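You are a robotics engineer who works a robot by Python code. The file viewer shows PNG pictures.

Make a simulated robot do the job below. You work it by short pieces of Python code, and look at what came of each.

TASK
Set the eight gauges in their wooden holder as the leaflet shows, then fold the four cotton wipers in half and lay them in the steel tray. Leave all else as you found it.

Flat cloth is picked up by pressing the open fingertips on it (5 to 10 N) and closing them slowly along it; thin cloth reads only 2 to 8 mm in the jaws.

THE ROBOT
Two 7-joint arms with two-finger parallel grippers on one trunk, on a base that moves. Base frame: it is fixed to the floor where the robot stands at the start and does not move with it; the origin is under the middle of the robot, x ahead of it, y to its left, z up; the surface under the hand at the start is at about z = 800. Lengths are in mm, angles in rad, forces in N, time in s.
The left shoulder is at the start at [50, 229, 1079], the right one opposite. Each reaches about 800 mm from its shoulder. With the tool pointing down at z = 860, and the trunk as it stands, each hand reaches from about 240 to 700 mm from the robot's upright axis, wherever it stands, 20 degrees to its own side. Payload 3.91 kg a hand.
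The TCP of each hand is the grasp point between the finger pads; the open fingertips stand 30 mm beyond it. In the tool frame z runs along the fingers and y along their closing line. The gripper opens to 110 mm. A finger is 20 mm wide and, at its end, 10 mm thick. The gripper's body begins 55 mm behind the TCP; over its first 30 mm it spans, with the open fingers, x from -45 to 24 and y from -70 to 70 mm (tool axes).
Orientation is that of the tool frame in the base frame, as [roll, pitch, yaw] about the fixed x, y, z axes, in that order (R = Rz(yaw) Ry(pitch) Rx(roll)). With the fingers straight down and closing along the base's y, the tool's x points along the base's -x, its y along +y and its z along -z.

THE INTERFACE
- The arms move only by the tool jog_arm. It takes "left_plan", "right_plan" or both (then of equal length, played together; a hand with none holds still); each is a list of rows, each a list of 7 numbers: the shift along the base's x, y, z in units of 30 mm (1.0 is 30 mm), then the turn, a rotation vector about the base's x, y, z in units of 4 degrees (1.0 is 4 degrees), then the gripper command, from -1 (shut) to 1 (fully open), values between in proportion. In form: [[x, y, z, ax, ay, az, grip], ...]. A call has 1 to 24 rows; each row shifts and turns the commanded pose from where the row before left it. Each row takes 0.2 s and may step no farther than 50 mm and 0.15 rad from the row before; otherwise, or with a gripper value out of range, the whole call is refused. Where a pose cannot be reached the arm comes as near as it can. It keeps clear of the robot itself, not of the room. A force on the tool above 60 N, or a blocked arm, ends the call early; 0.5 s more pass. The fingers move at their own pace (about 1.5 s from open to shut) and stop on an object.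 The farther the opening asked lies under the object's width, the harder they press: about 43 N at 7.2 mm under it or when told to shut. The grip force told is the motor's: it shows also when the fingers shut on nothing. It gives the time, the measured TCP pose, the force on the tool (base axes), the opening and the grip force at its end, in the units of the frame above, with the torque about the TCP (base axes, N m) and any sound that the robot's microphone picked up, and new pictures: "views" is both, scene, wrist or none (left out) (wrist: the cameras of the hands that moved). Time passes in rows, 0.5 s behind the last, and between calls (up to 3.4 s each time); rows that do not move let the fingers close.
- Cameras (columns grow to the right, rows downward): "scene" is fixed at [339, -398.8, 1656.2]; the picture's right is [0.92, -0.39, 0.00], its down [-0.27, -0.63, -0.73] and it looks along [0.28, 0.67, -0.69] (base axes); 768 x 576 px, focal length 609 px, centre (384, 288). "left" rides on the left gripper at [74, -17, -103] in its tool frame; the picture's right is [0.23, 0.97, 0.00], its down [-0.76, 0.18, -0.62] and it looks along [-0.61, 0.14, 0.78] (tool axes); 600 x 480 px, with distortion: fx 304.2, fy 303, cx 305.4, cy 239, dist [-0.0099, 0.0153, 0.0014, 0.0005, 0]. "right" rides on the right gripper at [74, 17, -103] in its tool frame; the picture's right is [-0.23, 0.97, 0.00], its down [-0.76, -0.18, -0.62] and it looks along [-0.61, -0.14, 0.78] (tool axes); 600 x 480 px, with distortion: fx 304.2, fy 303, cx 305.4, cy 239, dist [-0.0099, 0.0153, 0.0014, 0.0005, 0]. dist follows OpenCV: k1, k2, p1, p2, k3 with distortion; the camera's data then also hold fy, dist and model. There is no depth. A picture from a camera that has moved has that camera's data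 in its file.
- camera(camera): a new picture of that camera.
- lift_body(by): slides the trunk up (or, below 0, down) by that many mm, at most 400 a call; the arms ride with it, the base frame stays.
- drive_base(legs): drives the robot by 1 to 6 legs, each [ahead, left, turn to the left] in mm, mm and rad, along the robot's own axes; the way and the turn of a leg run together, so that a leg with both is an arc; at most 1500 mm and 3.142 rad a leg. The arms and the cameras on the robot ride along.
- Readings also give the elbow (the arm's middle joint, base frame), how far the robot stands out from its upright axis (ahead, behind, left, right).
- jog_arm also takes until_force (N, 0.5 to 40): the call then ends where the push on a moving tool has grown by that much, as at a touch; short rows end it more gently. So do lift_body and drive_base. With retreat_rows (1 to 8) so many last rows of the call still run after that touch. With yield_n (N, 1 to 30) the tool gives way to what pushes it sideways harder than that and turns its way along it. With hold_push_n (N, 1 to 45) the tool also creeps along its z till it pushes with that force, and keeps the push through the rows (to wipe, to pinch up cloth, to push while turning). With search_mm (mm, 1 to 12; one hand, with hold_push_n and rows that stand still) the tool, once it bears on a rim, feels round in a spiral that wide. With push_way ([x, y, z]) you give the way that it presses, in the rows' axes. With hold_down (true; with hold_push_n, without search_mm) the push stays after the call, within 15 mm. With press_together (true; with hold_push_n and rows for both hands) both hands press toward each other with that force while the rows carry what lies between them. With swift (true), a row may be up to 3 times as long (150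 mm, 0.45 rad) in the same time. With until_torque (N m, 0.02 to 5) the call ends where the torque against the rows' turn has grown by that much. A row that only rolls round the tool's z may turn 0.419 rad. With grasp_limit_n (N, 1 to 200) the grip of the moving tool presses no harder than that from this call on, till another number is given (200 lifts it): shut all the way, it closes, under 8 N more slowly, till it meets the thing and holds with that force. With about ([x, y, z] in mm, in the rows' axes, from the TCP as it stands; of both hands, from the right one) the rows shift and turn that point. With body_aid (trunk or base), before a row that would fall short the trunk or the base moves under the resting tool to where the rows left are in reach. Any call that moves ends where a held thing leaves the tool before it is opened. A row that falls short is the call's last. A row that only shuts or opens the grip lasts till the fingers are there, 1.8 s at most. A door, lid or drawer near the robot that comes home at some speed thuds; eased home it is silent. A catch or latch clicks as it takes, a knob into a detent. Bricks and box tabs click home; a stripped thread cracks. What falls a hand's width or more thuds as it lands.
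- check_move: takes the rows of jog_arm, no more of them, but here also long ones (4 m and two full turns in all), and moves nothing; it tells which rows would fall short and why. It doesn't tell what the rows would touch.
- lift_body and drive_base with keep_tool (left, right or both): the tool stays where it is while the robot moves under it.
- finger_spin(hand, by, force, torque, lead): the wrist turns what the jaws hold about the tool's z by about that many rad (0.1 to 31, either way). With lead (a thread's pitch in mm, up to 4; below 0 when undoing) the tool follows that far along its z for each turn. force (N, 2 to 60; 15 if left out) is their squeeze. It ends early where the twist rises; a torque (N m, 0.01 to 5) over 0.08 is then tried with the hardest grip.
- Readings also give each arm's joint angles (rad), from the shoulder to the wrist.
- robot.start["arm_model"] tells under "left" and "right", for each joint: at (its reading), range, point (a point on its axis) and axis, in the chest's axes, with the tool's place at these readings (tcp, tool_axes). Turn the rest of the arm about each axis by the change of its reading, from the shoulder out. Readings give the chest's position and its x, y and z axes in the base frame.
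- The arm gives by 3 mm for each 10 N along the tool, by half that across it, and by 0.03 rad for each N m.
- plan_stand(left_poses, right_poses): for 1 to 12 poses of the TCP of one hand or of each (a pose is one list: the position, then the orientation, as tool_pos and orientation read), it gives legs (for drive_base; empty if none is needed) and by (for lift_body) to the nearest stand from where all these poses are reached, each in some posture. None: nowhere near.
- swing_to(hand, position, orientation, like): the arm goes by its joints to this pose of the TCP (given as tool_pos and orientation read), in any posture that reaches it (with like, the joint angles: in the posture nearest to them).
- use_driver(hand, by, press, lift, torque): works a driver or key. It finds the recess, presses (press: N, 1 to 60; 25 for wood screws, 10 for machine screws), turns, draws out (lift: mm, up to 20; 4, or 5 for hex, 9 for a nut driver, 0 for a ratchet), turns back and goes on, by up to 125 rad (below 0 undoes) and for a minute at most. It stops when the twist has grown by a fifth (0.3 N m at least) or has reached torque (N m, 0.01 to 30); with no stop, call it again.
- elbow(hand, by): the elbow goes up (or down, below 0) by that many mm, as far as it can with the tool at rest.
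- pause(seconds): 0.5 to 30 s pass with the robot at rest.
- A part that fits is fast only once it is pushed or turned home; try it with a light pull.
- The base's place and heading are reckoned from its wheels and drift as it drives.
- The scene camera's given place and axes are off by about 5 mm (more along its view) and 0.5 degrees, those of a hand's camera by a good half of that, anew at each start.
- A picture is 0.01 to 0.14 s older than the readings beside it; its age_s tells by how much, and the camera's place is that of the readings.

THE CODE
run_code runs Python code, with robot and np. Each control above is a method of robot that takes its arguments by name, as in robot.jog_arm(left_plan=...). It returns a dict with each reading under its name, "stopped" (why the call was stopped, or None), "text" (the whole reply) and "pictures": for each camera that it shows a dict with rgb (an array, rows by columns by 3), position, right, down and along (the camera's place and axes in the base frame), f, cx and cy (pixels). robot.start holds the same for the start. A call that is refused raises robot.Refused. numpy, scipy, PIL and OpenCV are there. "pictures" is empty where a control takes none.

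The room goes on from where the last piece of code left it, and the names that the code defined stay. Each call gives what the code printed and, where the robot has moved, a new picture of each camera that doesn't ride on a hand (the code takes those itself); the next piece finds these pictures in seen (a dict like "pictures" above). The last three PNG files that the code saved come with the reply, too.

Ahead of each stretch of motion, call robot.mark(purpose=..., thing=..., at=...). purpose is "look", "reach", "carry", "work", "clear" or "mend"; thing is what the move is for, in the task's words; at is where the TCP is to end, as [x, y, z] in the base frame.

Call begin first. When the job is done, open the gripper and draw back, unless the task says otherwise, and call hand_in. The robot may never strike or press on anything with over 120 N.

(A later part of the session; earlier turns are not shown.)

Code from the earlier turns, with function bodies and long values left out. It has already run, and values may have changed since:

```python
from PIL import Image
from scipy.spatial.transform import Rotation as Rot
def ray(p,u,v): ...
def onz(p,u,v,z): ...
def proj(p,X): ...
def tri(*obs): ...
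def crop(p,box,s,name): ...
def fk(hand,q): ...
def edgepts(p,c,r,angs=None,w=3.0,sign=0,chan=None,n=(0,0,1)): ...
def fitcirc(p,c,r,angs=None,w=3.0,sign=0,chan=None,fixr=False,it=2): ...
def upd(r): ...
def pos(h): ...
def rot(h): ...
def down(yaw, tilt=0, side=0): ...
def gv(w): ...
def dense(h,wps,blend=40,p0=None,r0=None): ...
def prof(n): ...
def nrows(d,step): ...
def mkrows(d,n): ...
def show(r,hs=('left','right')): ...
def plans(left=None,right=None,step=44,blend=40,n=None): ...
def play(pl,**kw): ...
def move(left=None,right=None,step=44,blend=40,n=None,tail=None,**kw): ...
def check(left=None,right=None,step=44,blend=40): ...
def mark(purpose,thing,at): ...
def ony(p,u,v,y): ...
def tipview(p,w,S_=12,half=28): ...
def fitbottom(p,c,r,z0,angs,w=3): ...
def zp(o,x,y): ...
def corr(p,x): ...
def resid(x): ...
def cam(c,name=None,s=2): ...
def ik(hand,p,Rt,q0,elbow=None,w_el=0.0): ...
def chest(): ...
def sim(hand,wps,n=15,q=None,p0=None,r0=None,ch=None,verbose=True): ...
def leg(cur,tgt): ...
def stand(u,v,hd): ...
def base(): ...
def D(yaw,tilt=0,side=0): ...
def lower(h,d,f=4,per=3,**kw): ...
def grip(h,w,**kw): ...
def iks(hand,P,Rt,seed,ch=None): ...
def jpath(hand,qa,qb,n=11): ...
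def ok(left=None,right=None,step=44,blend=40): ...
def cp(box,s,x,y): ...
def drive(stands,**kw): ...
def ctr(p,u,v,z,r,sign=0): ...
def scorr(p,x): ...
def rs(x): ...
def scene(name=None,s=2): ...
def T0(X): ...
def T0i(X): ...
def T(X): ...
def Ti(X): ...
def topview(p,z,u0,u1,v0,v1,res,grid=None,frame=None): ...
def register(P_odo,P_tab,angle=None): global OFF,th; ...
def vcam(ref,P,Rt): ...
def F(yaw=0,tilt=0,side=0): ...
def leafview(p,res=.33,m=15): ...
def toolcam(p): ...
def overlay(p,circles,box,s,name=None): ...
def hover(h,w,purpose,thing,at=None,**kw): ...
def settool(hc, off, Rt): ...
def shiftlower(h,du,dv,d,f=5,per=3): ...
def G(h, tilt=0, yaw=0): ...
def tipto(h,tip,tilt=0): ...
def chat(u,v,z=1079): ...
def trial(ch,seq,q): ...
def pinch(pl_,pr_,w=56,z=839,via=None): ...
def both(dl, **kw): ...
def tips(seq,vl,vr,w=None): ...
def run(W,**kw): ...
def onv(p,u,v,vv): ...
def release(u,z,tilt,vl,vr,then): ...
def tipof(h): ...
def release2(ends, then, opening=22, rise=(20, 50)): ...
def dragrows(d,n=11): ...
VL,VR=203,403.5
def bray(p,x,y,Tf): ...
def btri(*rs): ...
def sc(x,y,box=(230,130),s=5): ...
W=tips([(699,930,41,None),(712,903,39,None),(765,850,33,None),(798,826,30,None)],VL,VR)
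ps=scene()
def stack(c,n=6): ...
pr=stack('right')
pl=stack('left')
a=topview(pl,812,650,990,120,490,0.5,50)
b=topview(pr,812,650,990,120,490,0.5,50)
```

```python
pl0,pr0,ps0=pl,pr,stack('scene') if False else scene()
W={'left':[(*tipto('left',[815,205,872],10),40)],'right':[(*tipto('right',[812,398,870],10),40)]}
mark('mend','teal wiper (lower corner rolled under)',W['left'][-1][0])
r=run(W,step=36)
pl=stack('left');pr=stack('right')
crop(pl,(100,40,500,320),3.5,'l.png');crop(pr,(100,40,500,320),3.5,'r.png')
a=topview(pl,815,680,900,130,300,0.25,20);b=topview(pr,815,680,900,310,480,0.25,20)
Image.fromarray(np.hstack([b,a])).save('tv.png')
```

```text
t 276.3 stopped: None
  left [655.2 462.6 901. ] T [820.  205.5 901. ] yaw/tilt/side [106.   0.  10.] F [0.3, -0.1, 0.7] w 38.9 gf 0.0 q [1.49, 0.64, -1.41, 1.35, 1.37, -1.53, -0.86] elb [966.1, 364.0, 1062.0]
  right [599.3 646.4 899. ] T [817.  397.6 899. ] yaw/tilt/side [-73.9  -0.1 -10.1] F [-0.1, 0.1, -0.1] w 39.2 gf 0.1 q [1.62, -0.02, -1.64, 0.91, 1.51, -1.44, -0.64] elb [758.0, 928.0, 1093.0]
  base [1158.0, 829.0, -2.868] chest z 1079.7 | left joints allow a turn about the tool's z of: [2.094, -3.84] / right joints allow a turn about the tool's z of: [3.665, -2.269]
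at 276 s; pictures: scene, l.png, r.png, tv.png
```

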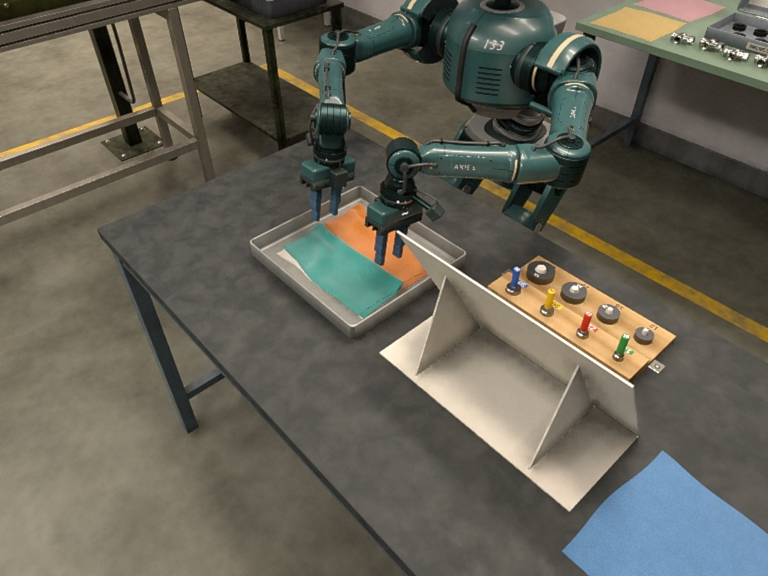

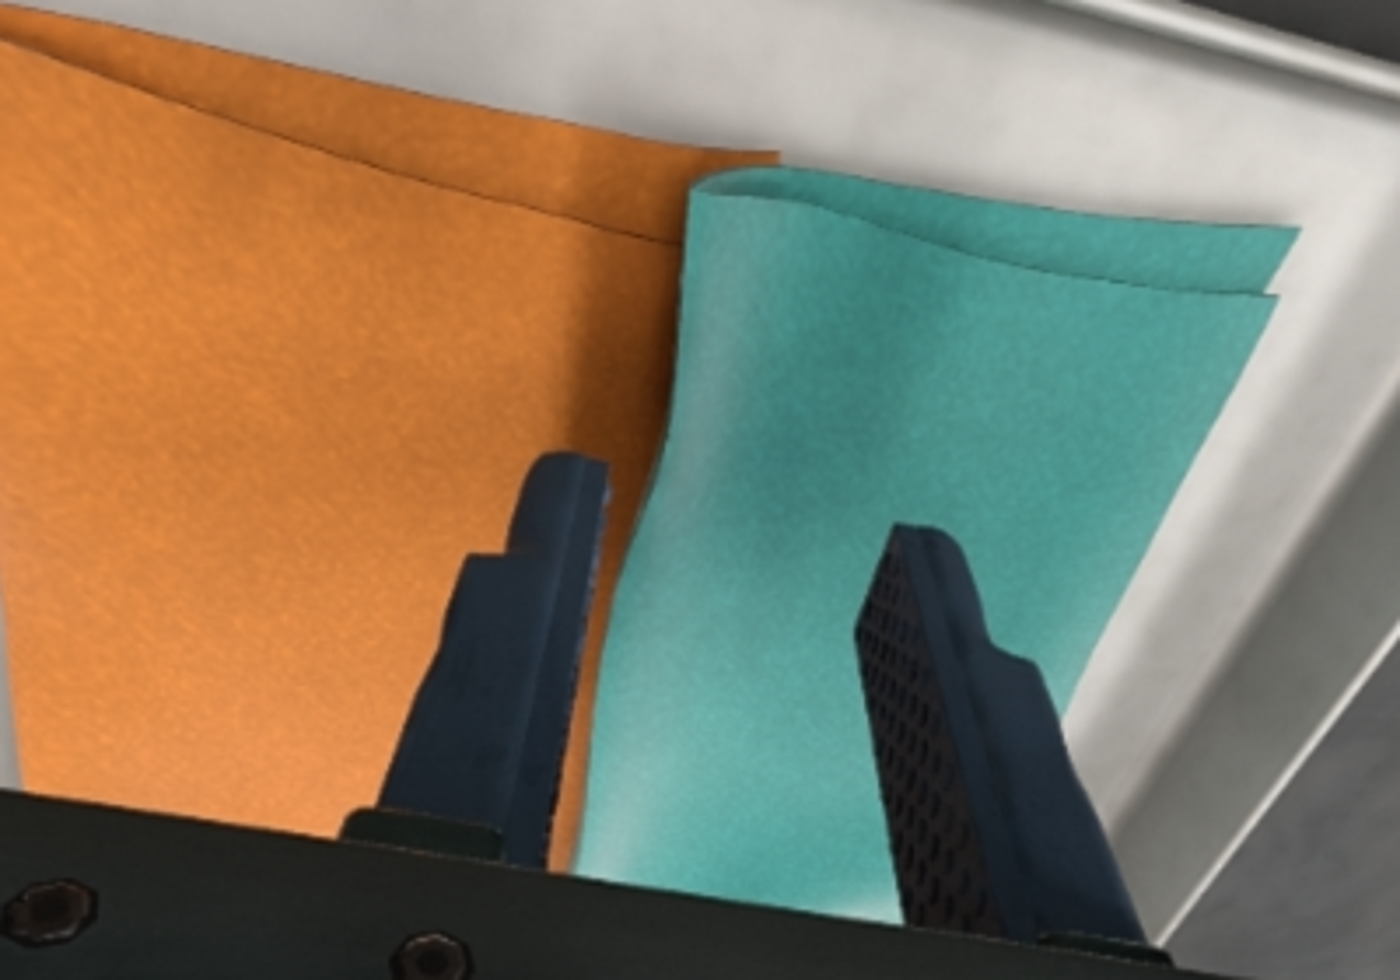

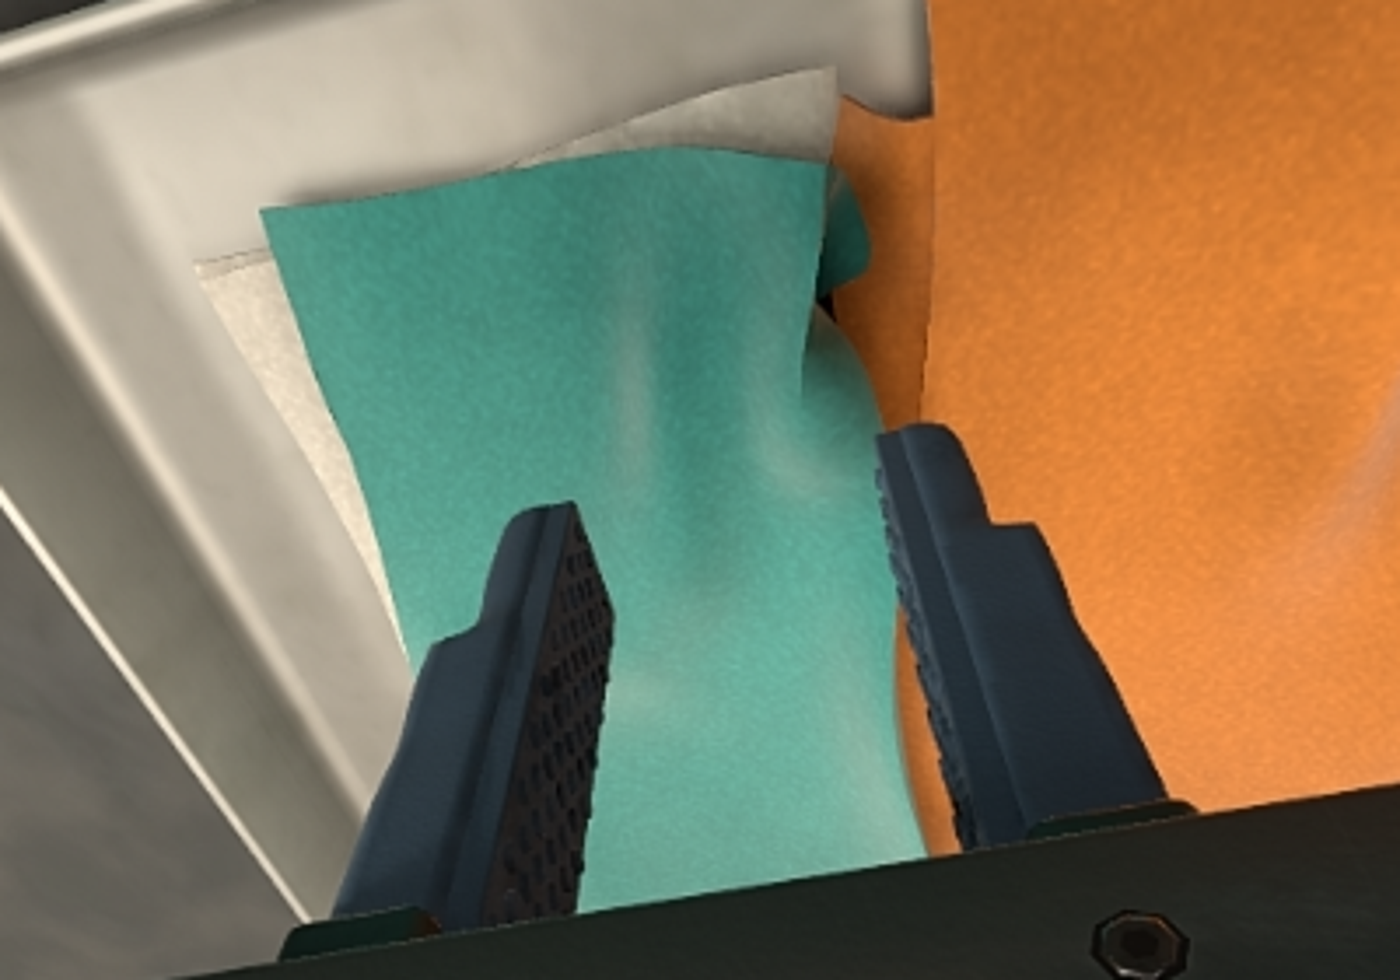

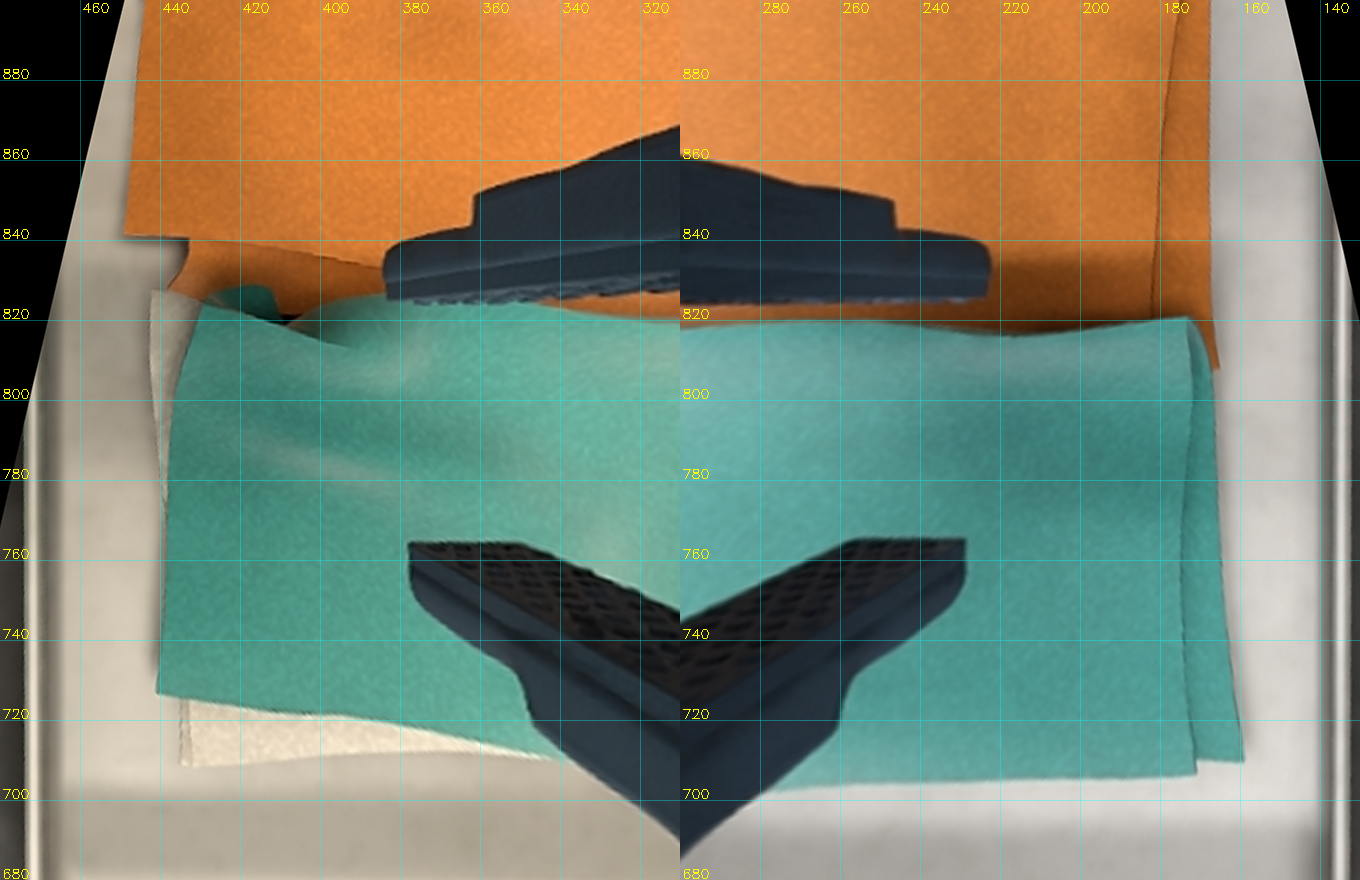

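```python
def R0(x,y): return bray(pr0,100+x/5-.5,20+y/5-.5,T)
def R1(x,y): return bray(pr,100+x/3.5-.5,40+y/3.5-.5,T)
def L0(x,y): return bray(pl0,x/2-.5,y/2-.5,T)
def L1(x,y): return bray(pl,100+x/3.5-.5,40+y/3.5-.5,T)
for n,a,b in [('teal hem',(172,326),(261,209)),('teal apex',(603,291),(826,166)),('protr',(693,380),(868,265)),('white fold',(632,203),(834,67)),('white hem',(119,373),(194,262)),('orange bottom',(650,228),(838,95))]:
    print('R',n,btri(R0(*a),R1(*b)))
for n,a,b in [('teal fold',(786,194),(692,187)),('top hem',(967,229),(1278,295)),('bot hem',(975,205),(1300,228)),('orange bot',(803,181),(779,151))]:
    print('L',n,btri(L0(*a),L1(*b)))
ps=scene(); crop(ps,(300,200,440,330),9,'c.png')
```

```text
R teal hem (array([719.6, 438.9, 804.2]), [0.5, 0.5])
R teal apex (array([825.1, 430.8, 823.8]), [0.3, 0.3])
R protr (array([827.3, 411.1, 808.1]), [0.0, 0.0])
R white fold (array([826.2, 440.4, 805.8]), [0.3, 0.3])
R white hem (array([699.2, 432.7, 802.3]), [0.2, 0.2])
R orange bottom (array([825.7, 435.7, 801.4]), [0.4, 0.4])
L teal fold (array([823.2, 169.6, 826.9]), [0.6, 0.6])
L top hem (array([704.8, 171. , 812.2]), [0.4, 0.4])
L bot hem (array([704. , 160. , 807.6]), [0.2, 0.2])
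L orange bot (array([806.5, 165.8, 809.1]), [0.3, 0.3])
at 276 s; pictures: c.png
```

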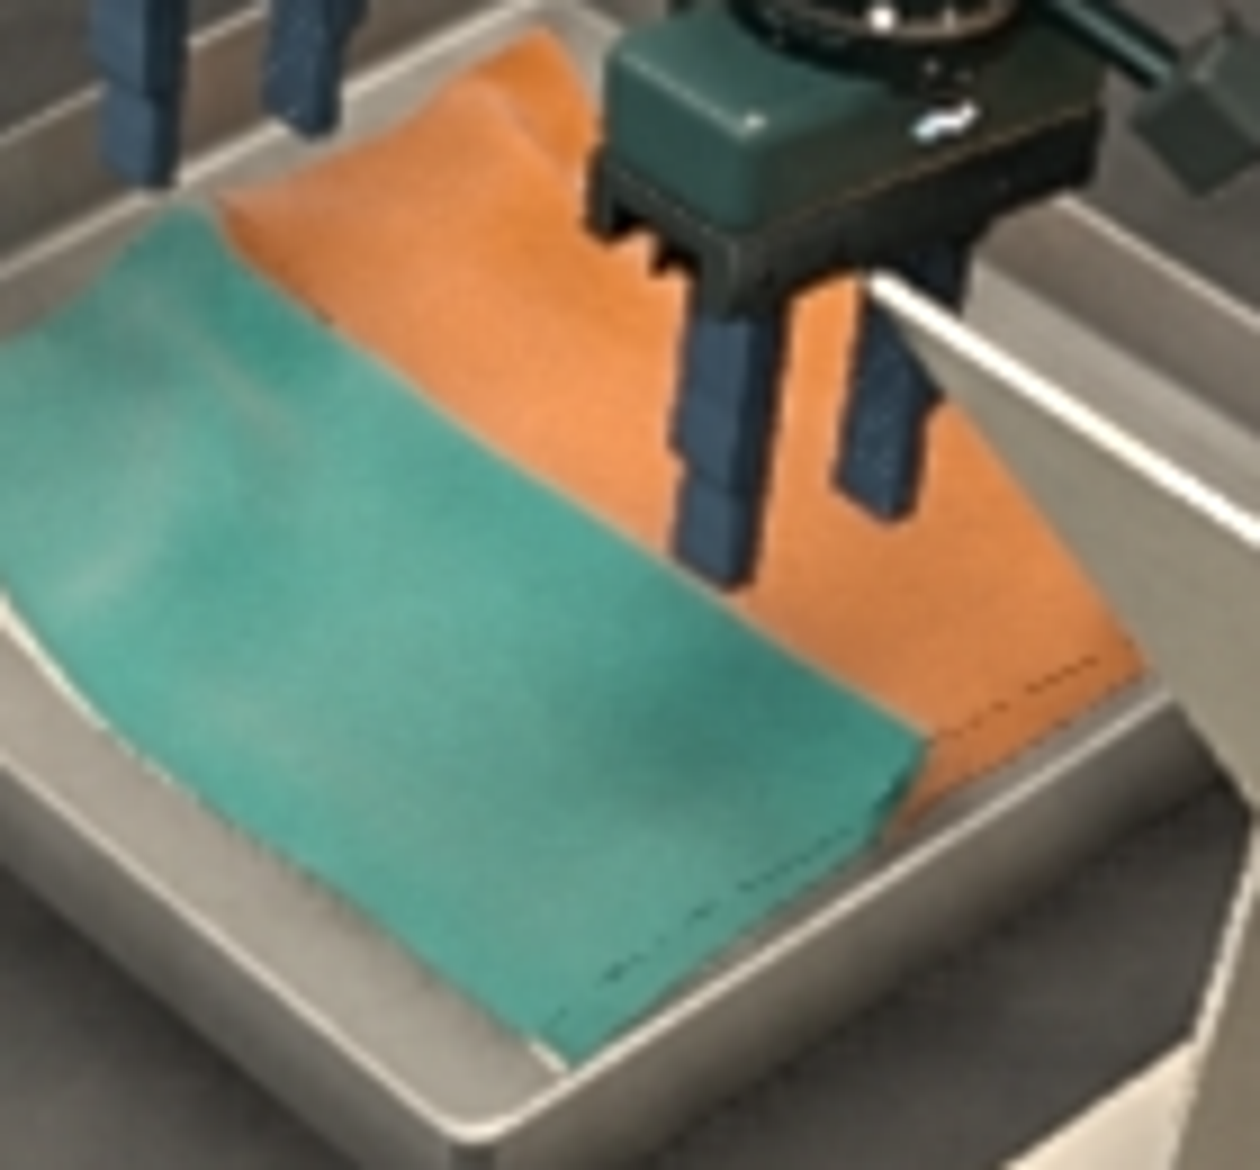

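```python
W={'left':[(*tipto('left',[819,204,845],5),32),(*tipto('left',[819,204,817],5),32)],'right':[(*tipto('right',[820,407,843],5),32),(*tipto('right',[820,407,816],5),32)]}
mark('mend','teal wiper (take up its fold)',W['left'][-1][0])
r=run(W,step=18,blend=15)
print(tipof('left'),tipof('right'))
pl=cam('left');pr=cam('right')
crop(pl,(100,40,500,320),3,'l.png');crop(pr,(100,40,500,320),3,'r.png')
ps=scene(); crop(ps,(280,190,440,330),8,'c.png')
```

```text
Traceback (most recent call last):
  File "code61", line 5, in G
    return Rot.from_rotvec(-ax*np.radians(tilt))*F((-90 if h=='left' else 90)+yaw)
                                                 ~^^^^^^^^^^^^^^^^^^^^^^^^^^^^^^^^
  File "code33", line 14, in F
    def F(yaw=0,tilt=0,side=0): return D(180+yaw,tilt,side)
                                       ~^^^^^^^^^^^^^^^^^^^
  File "code16", line 2, in D
    def D(yaw,tilt=0,side=0): return down(yaw+np.degrees(th),tilt,side)
                                     ~~~~^^^^^^^^^^^^^^^^^^^^^^^^^^^^^^
  File "code6", line 13, in down
    return Rot.from_euler('z',yaw,degrees=True)*Rot.from_euler('y',-tilt,degrees=True)*Rot.from_euler('x',side,degrees=True)*R0
           ~~~~~~~~~~~~~~~~~~~~~~~~~~~~~~~~~~~~~~~~~~~~~~~~~~~~~~~~~~~~~~~~~~~~~~~~~~~~~~~~~~~~~~~~~~~~~~~~~~~~~~~~~~~~~~~~~^~~
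TypeError: Argument 'other' has incorrect type (expected scipy.spatial.transform._rotation.Rotation, got function)
at 276 s; pictures: none, as the robot has not moved
```

```python
R0=Rot.from_matrix(np.diag([-1.,1,-1]))
e=[np.degrees((G(h,10)*rot(h).inv()).magnitude()) for h in('left','right')];print(e)
import types
used=set()
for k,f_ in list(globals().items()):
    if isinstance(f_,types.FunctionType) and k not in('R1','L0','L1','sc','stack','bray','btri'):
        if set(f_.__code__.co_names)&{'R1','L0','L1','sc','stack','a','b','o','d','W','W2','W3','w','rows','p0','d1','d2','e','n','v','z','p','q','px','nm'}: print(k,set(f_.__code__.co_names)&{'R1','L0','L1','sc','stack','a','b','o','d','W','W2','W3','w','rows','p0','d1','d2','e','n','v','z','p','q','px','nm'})
assert max(e)<0.6
W={'left':[(*tipto('left',[819,204,845],5),32),(*tipto('left',[819,204,817],5),32)],'right':[(*tipto('right',[820,407,843],5),32),(*tipto('right',[820,407,816],5),32)]}
mark('mend','teal wiper (take up its fold)',W['left'][-1][0])
r=run(W,step=18,blend=15)
print(tipof('left'),tipof('right'))
pl=cam('left');pr=cam('right')
crop(pl,(100,40,500,320),3,'l.png');crop(pr,(100,40,500,320),3,'r.png')
ps=scene(); crop(ps,(280,190,440,330),8,'c.png')
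```

```text
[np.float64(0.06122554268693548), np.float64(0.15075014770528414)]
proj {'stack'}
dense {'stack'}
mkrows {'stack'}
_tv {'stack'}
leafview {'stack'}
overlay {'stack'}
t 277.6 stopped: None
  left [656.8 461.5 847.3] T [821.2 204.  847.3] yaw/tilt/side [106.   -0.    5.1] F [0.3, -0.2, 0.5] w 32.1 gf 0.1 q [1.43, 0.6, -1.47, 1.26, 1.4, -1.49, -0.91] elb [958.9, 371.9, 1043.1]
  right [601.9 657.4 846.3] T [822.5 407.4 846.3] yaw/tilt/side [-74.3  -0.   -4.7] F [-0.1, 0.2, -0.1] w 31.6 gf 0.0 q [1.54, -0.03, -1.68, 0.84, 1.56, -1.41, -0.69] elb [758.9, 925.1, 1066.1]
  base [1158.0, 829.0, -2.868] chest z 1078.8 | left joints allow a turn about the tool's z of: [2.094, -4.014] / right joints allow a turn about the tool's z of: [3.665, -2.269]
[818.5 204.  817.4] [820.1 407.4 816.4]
at 278 s; pictures: scene, l.png, r.png, c.png
```

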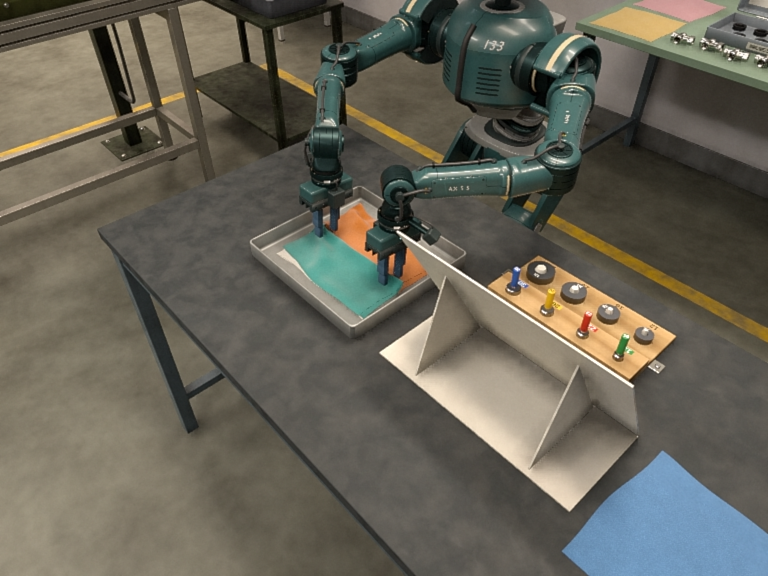

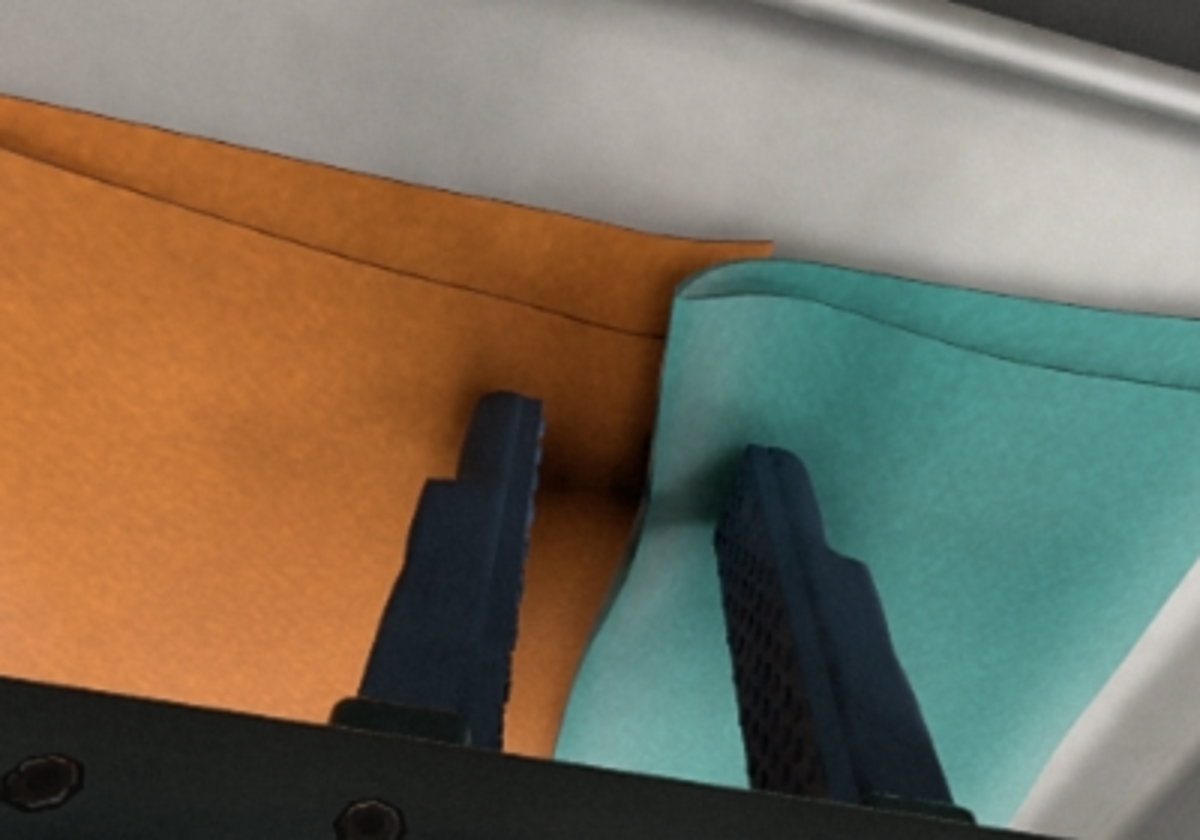

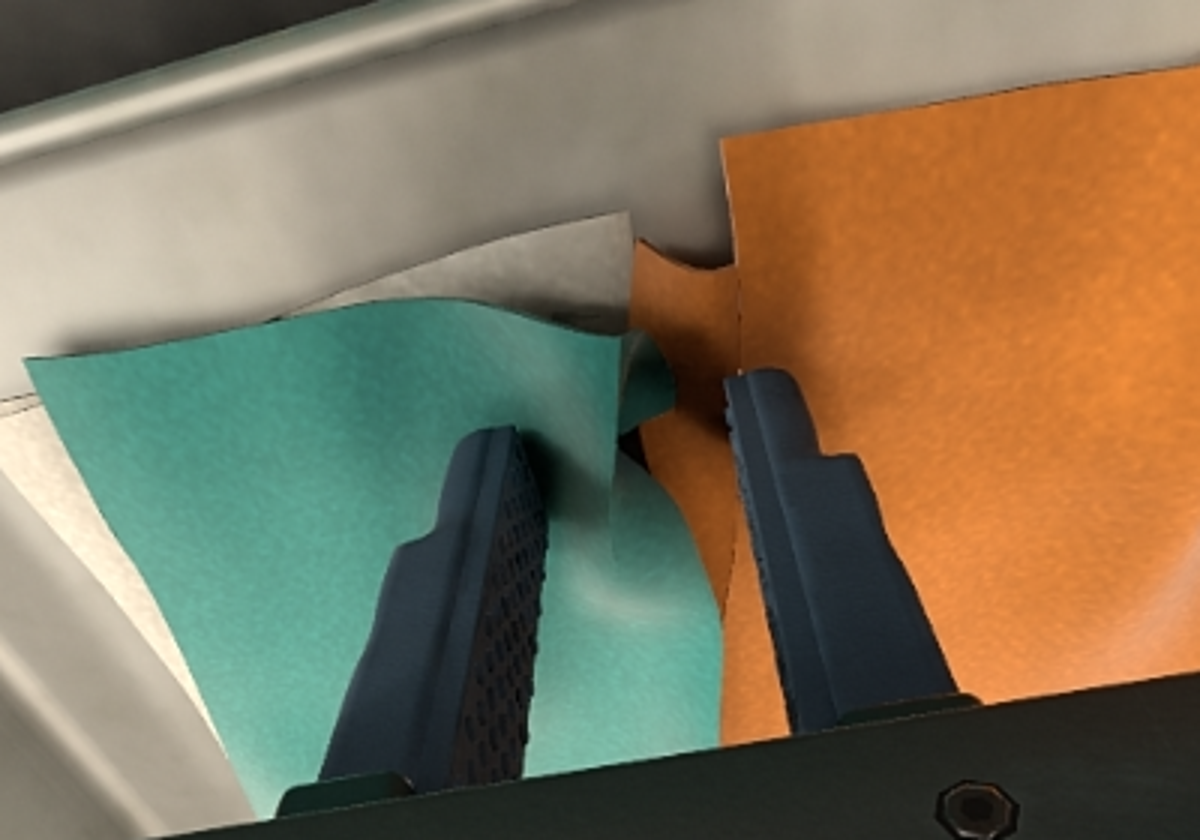

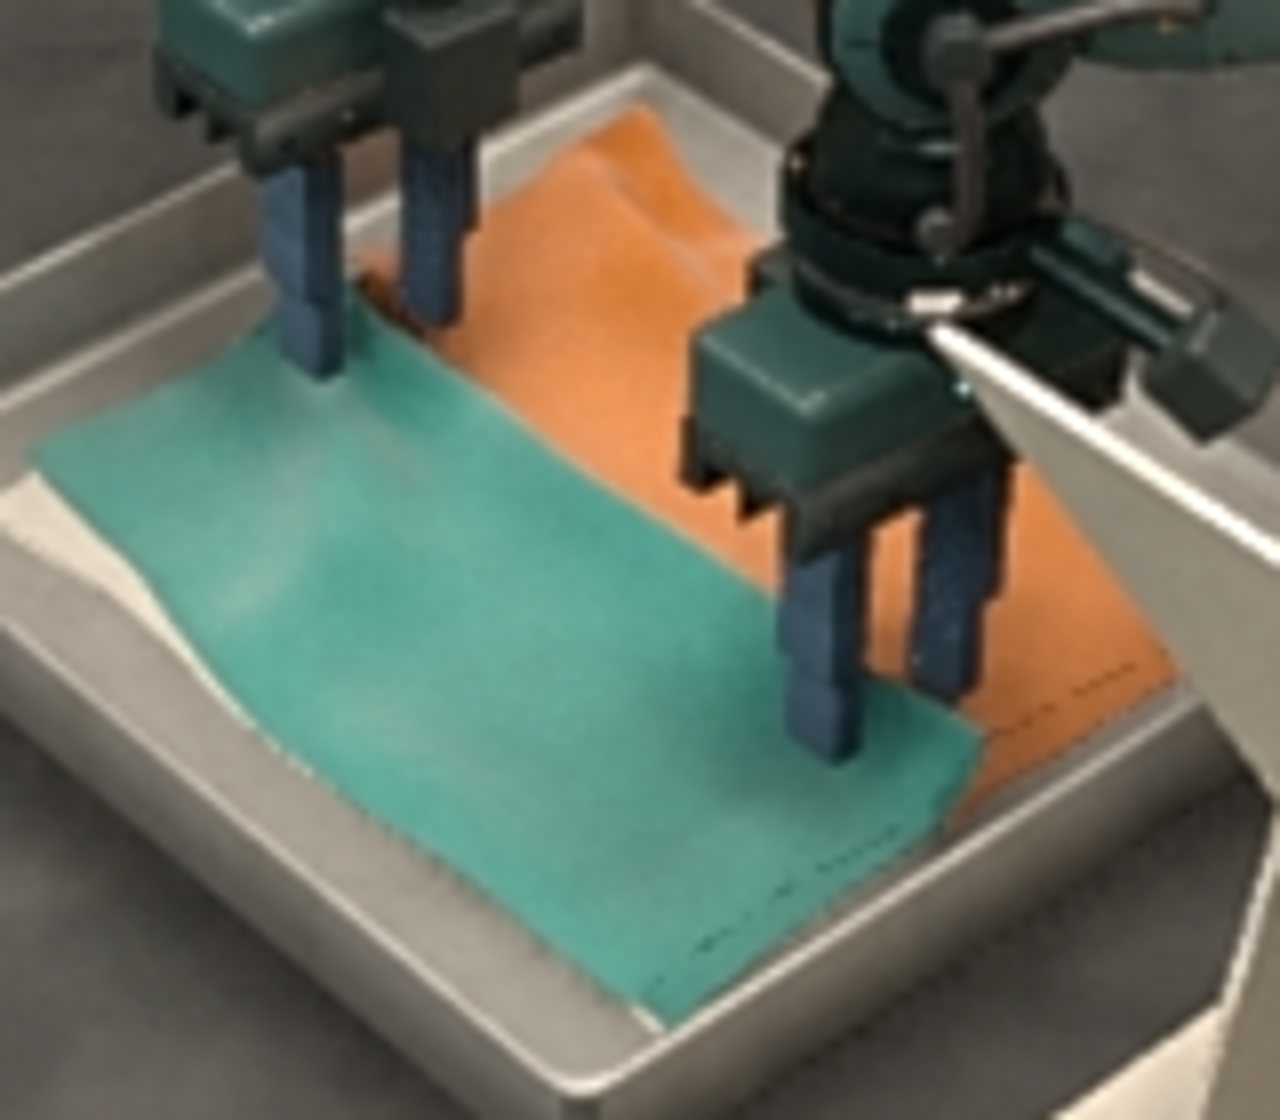

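```python
dv=(Ti([-10,0,-1])-Ti([0,0,0]))/30/6
rows=[[*dv,0,0,0,gv(x)] for x in np.linspace(32,0,7)[1:]]+[[0]*6+[-1]]*3
r=play({'left_plan':rows,'right_plan':rows})
pl=cam('left');pr=cam('right')
crop(pl,(100,40,500,320),3,'l.png');crop(pr,(100,40,500,320),3,'r.png')
```

```text
t 279.7 stopped: None
  left [647.4 458.4 846. ] T [811.3 203.6 846. ] yaw/tilt/side [106.   -0.    5.2] F [0.6, -0.1, 1.8] w 2.4 gf 26.4 q [1.43, 0.57, -1.46, 1.19, 1.4, -1.48, -0.94] elb [952.9, 379.0, 1042.0]
  right [592.2 654.6 846.1] T [812.5 407.4 846.1] yaw/tilt/side [-74.2   0.2  -4.9] F [0.1, -0.1, 0.8] w 2.7 gf 25.7 q [1.53, -0.07, -1.68, 0.75, 1.56, -1.41, -0.75] elb [762.9, 914.9, 1064.1]
  base [1158.0, 829.0, -2.868] chest z 1078.8 | left joints allow a turn about the tool's z of: [1.92, -4.014] / right joints allow a turn about the tool's z of: [3.665, -2.269]
at 280 s; pictures: scene, l.png, r.png
```

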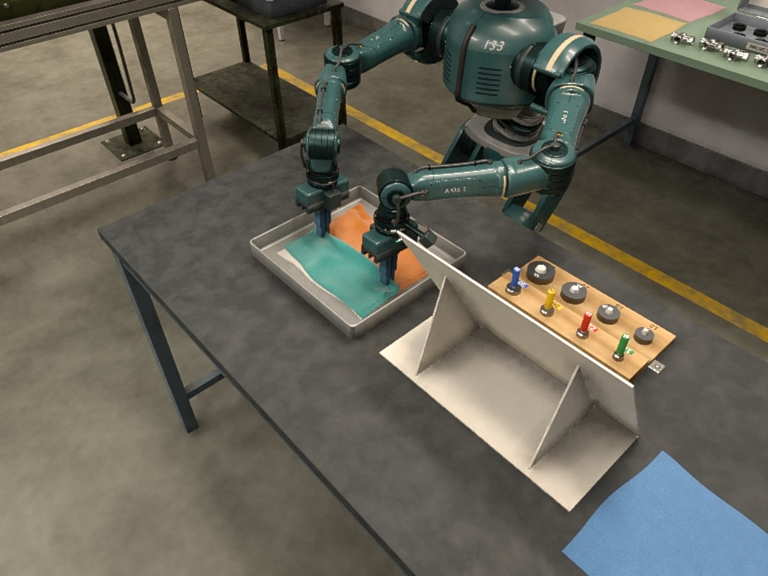

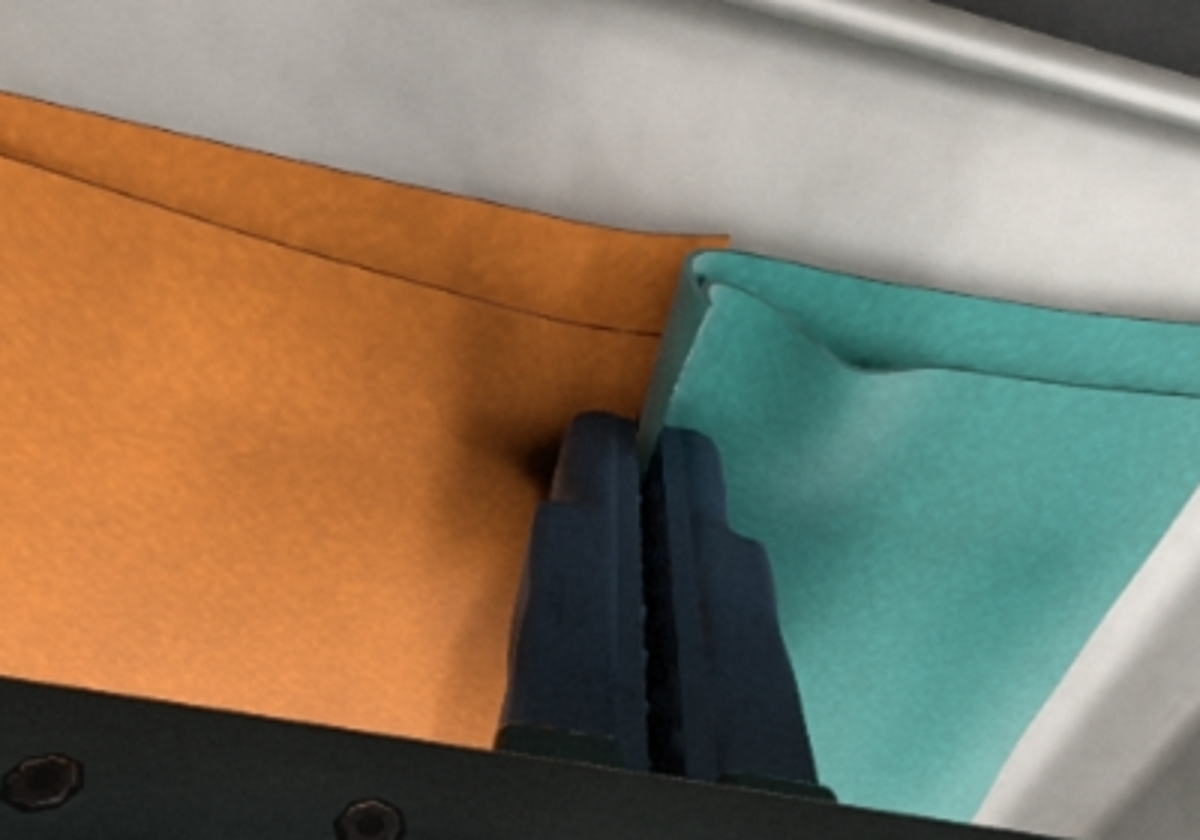

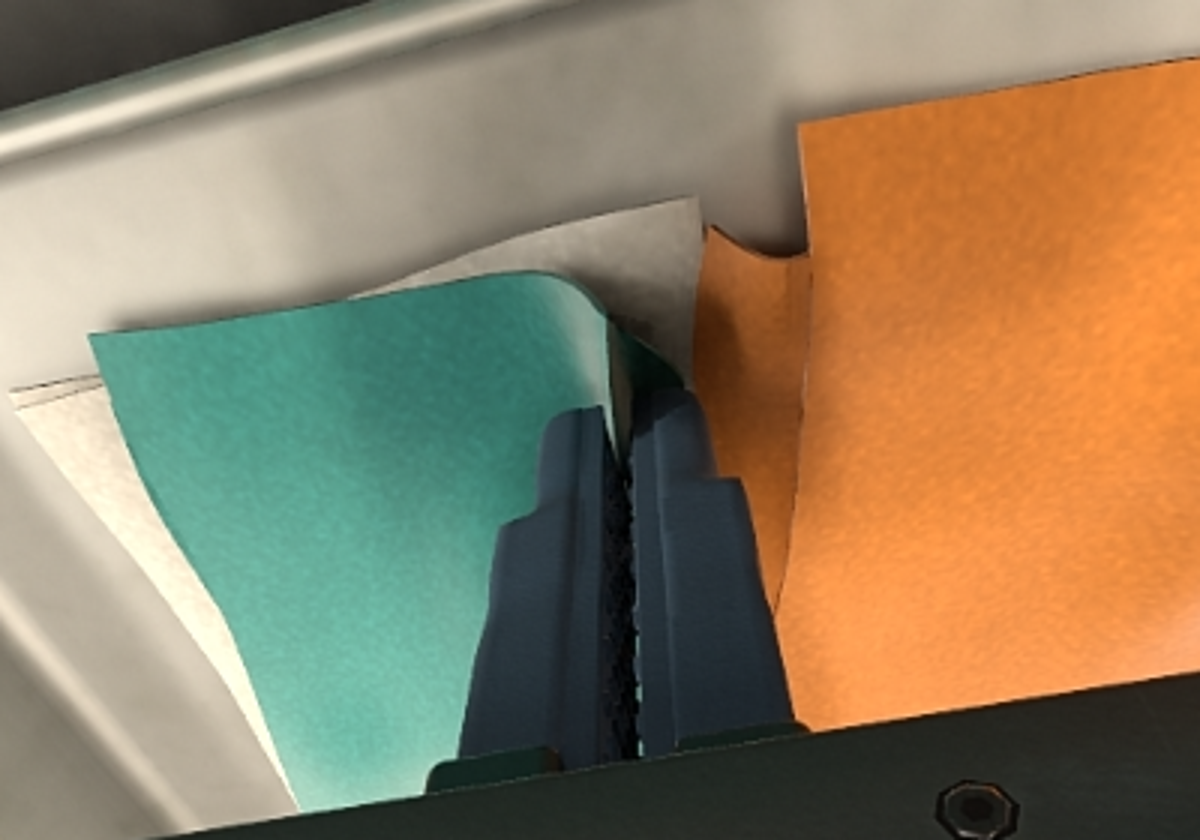

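```python
VL,VR=204,407
W=tips([(797,848,12,None),(752,905,24,None),(735,950,30,None)],VL,VR)
mark('mend','teal wiper (lift till it hangs)',W['left'][-1][0])
r=run(W,step=18,blend=30)
pl=cam('left','l.png'); pr=cam('right','r.png'); ps=scene(); crop(ps,(230,130,470,340),5,'c.png')
```

```text
t 282.4 stopped: None
  left [588.6 442.1 978.1] T [750.3 204.2 978.1] yaw/tilt/side [106.    0.1  29.9] F [0.1, -0.5, -0.1] w 2.4 gf 26.2 q [1.59, 0.61, -1.4, 1.29, 1.21, -1.34, -0.88] elb [958.9, 370.0, 1090.1]
  right [531.6 636.2 975.6] T [749.1 406.5 975.6] yaw/tilt/side [-74.1  -0.2 -29.8] F [0.2, 0.1, -0.8] w 2.7 gf 25.7 q [1.74, -0.03, -1.7, 0.86, 1.37, -1.26, -0.63] elb [762.0, 928.0, 1131.9]
  base [1158.0, 829.0, -2.868] chest z 1081.1 | left joints allow a turn about the tool's z of: [2.094, -4.014] / right joints allow a turn about the tool's z of: [3.665, -2.269]
at 284 s; pictures: scene, l.png, r.png, c.png
```

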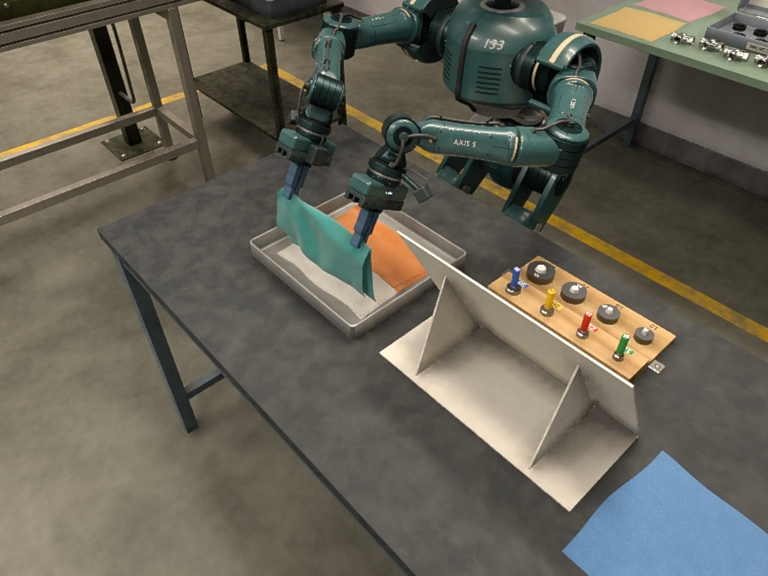

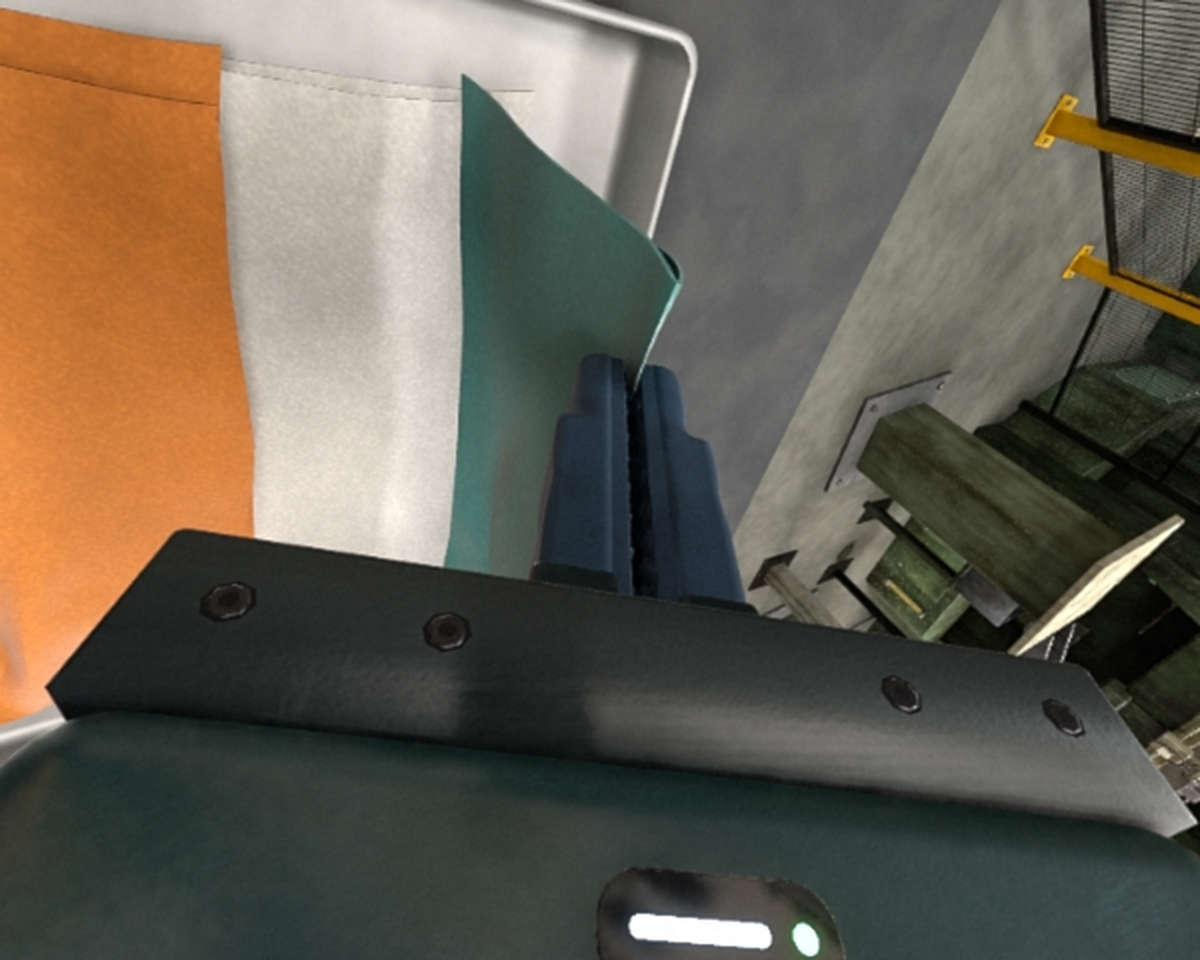

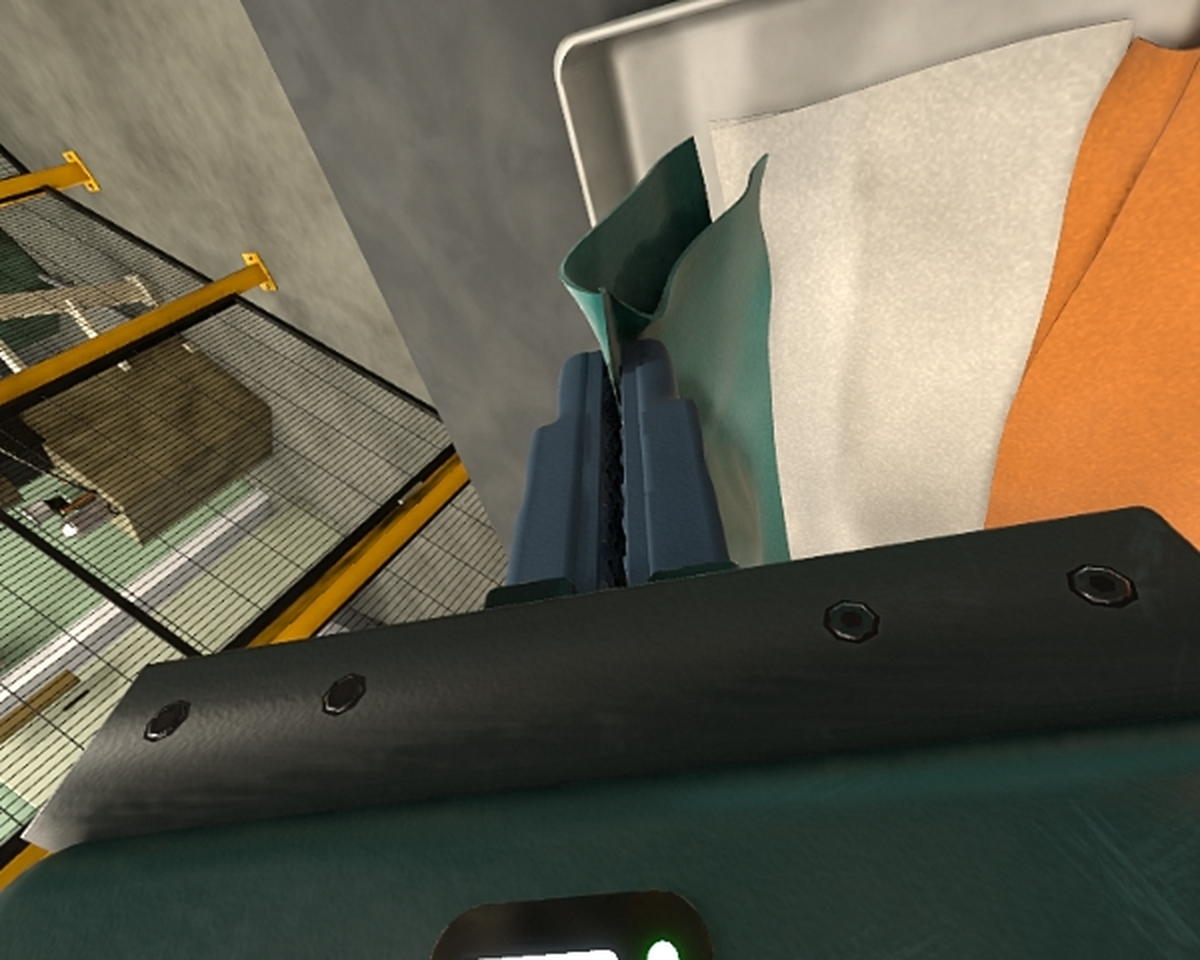

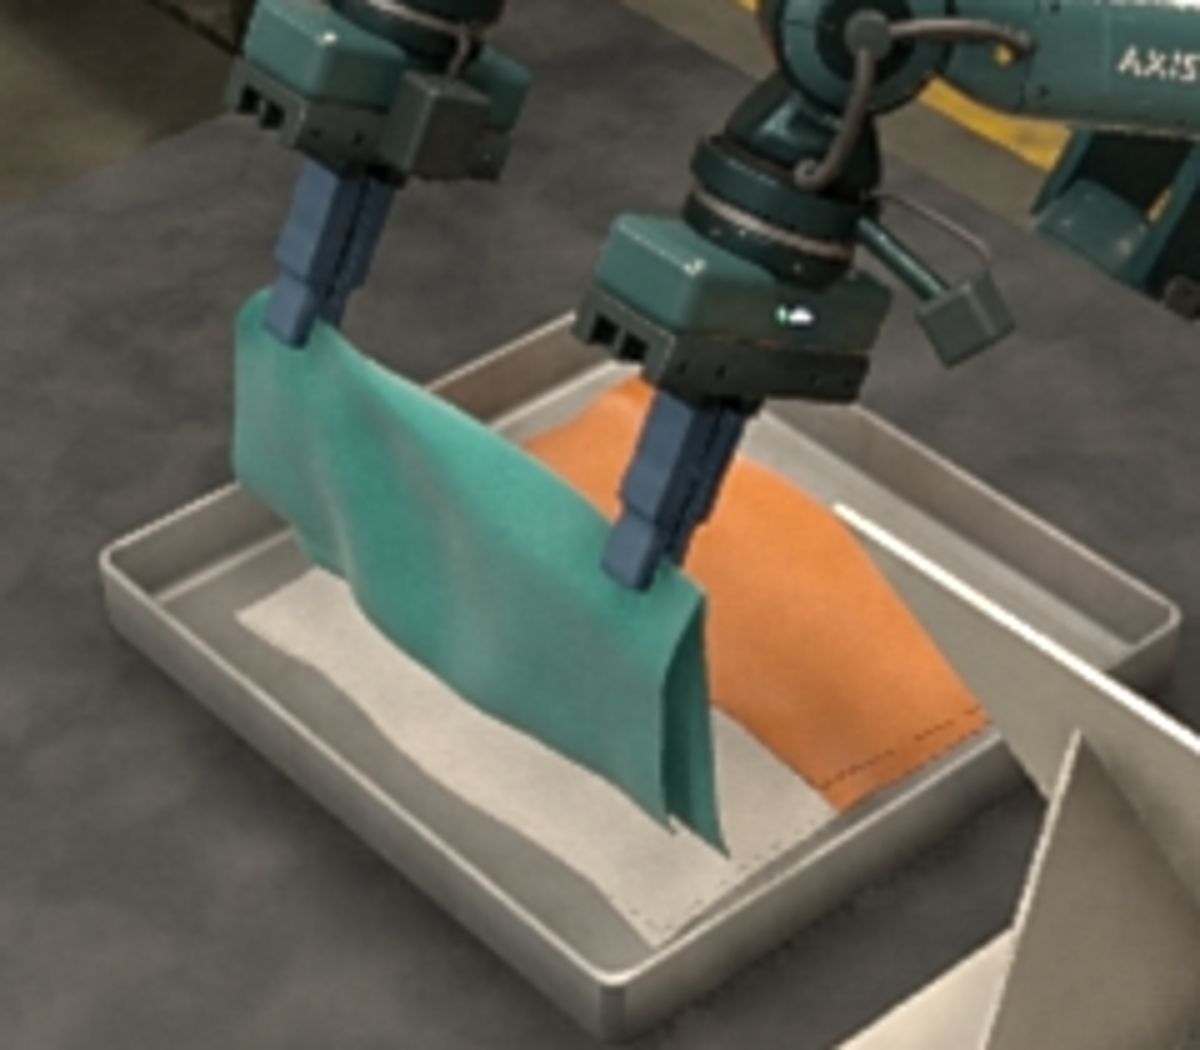

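```python
W=tips([(701,938,33,None),(703,923,33,None),(736,911,30,None),(764,893,28,None),(797,861,28,None),(818,838,30,None)],VL,VR)
mark('mend','teal wiper (lay it again)',W['left'][-1][0])
r=run(W,step=14,blend=12)
pl=cam('left','l.png'); pr=cam('right','r.png'); ps=scene(); crop(ps,(230,130,470,340),5,'c.png')
print(tipof('left'),tipof('right'))
```

```text
t 287.5 stopped: None
  left [667.8 464.9 865.2] T [832.7 204.2 865.2] yaw/tilt/side [106.3   0.1  29.7] F [0.4, 0.0, 0.3] w 2.4 gf 26.0 q [1.4, 0.81, -1.5, 1.71, 1.02, -1.23, -0.58] elb [1012.9, 331.0, 1043.0]
  right [612.5 659.8 863. ] T [833.4 406.8 863. ] yaw/tilt/side [-73.9  -0.2 -30.3] F [-0.5, -0.3, -0.5] w 2.7 gf 26.2 q [1.64, 0.14, -1.84, 1.39, 1.16, -1.19, -0.18] elb [744.2, 976.3, 1097.2]
  base [1158.0, 829.0, -2.868] chest z 1079.3 | left joints allow a turn about the tool's z of: [2.618, -4.887] / right joints allow a turn about the tool's z of: [4.014, -2.793]
[817.8 204.2 839.1] [818.2 406.9 837.1]
at 288 s; pictures: scene, l.png, r.png, c.png
```

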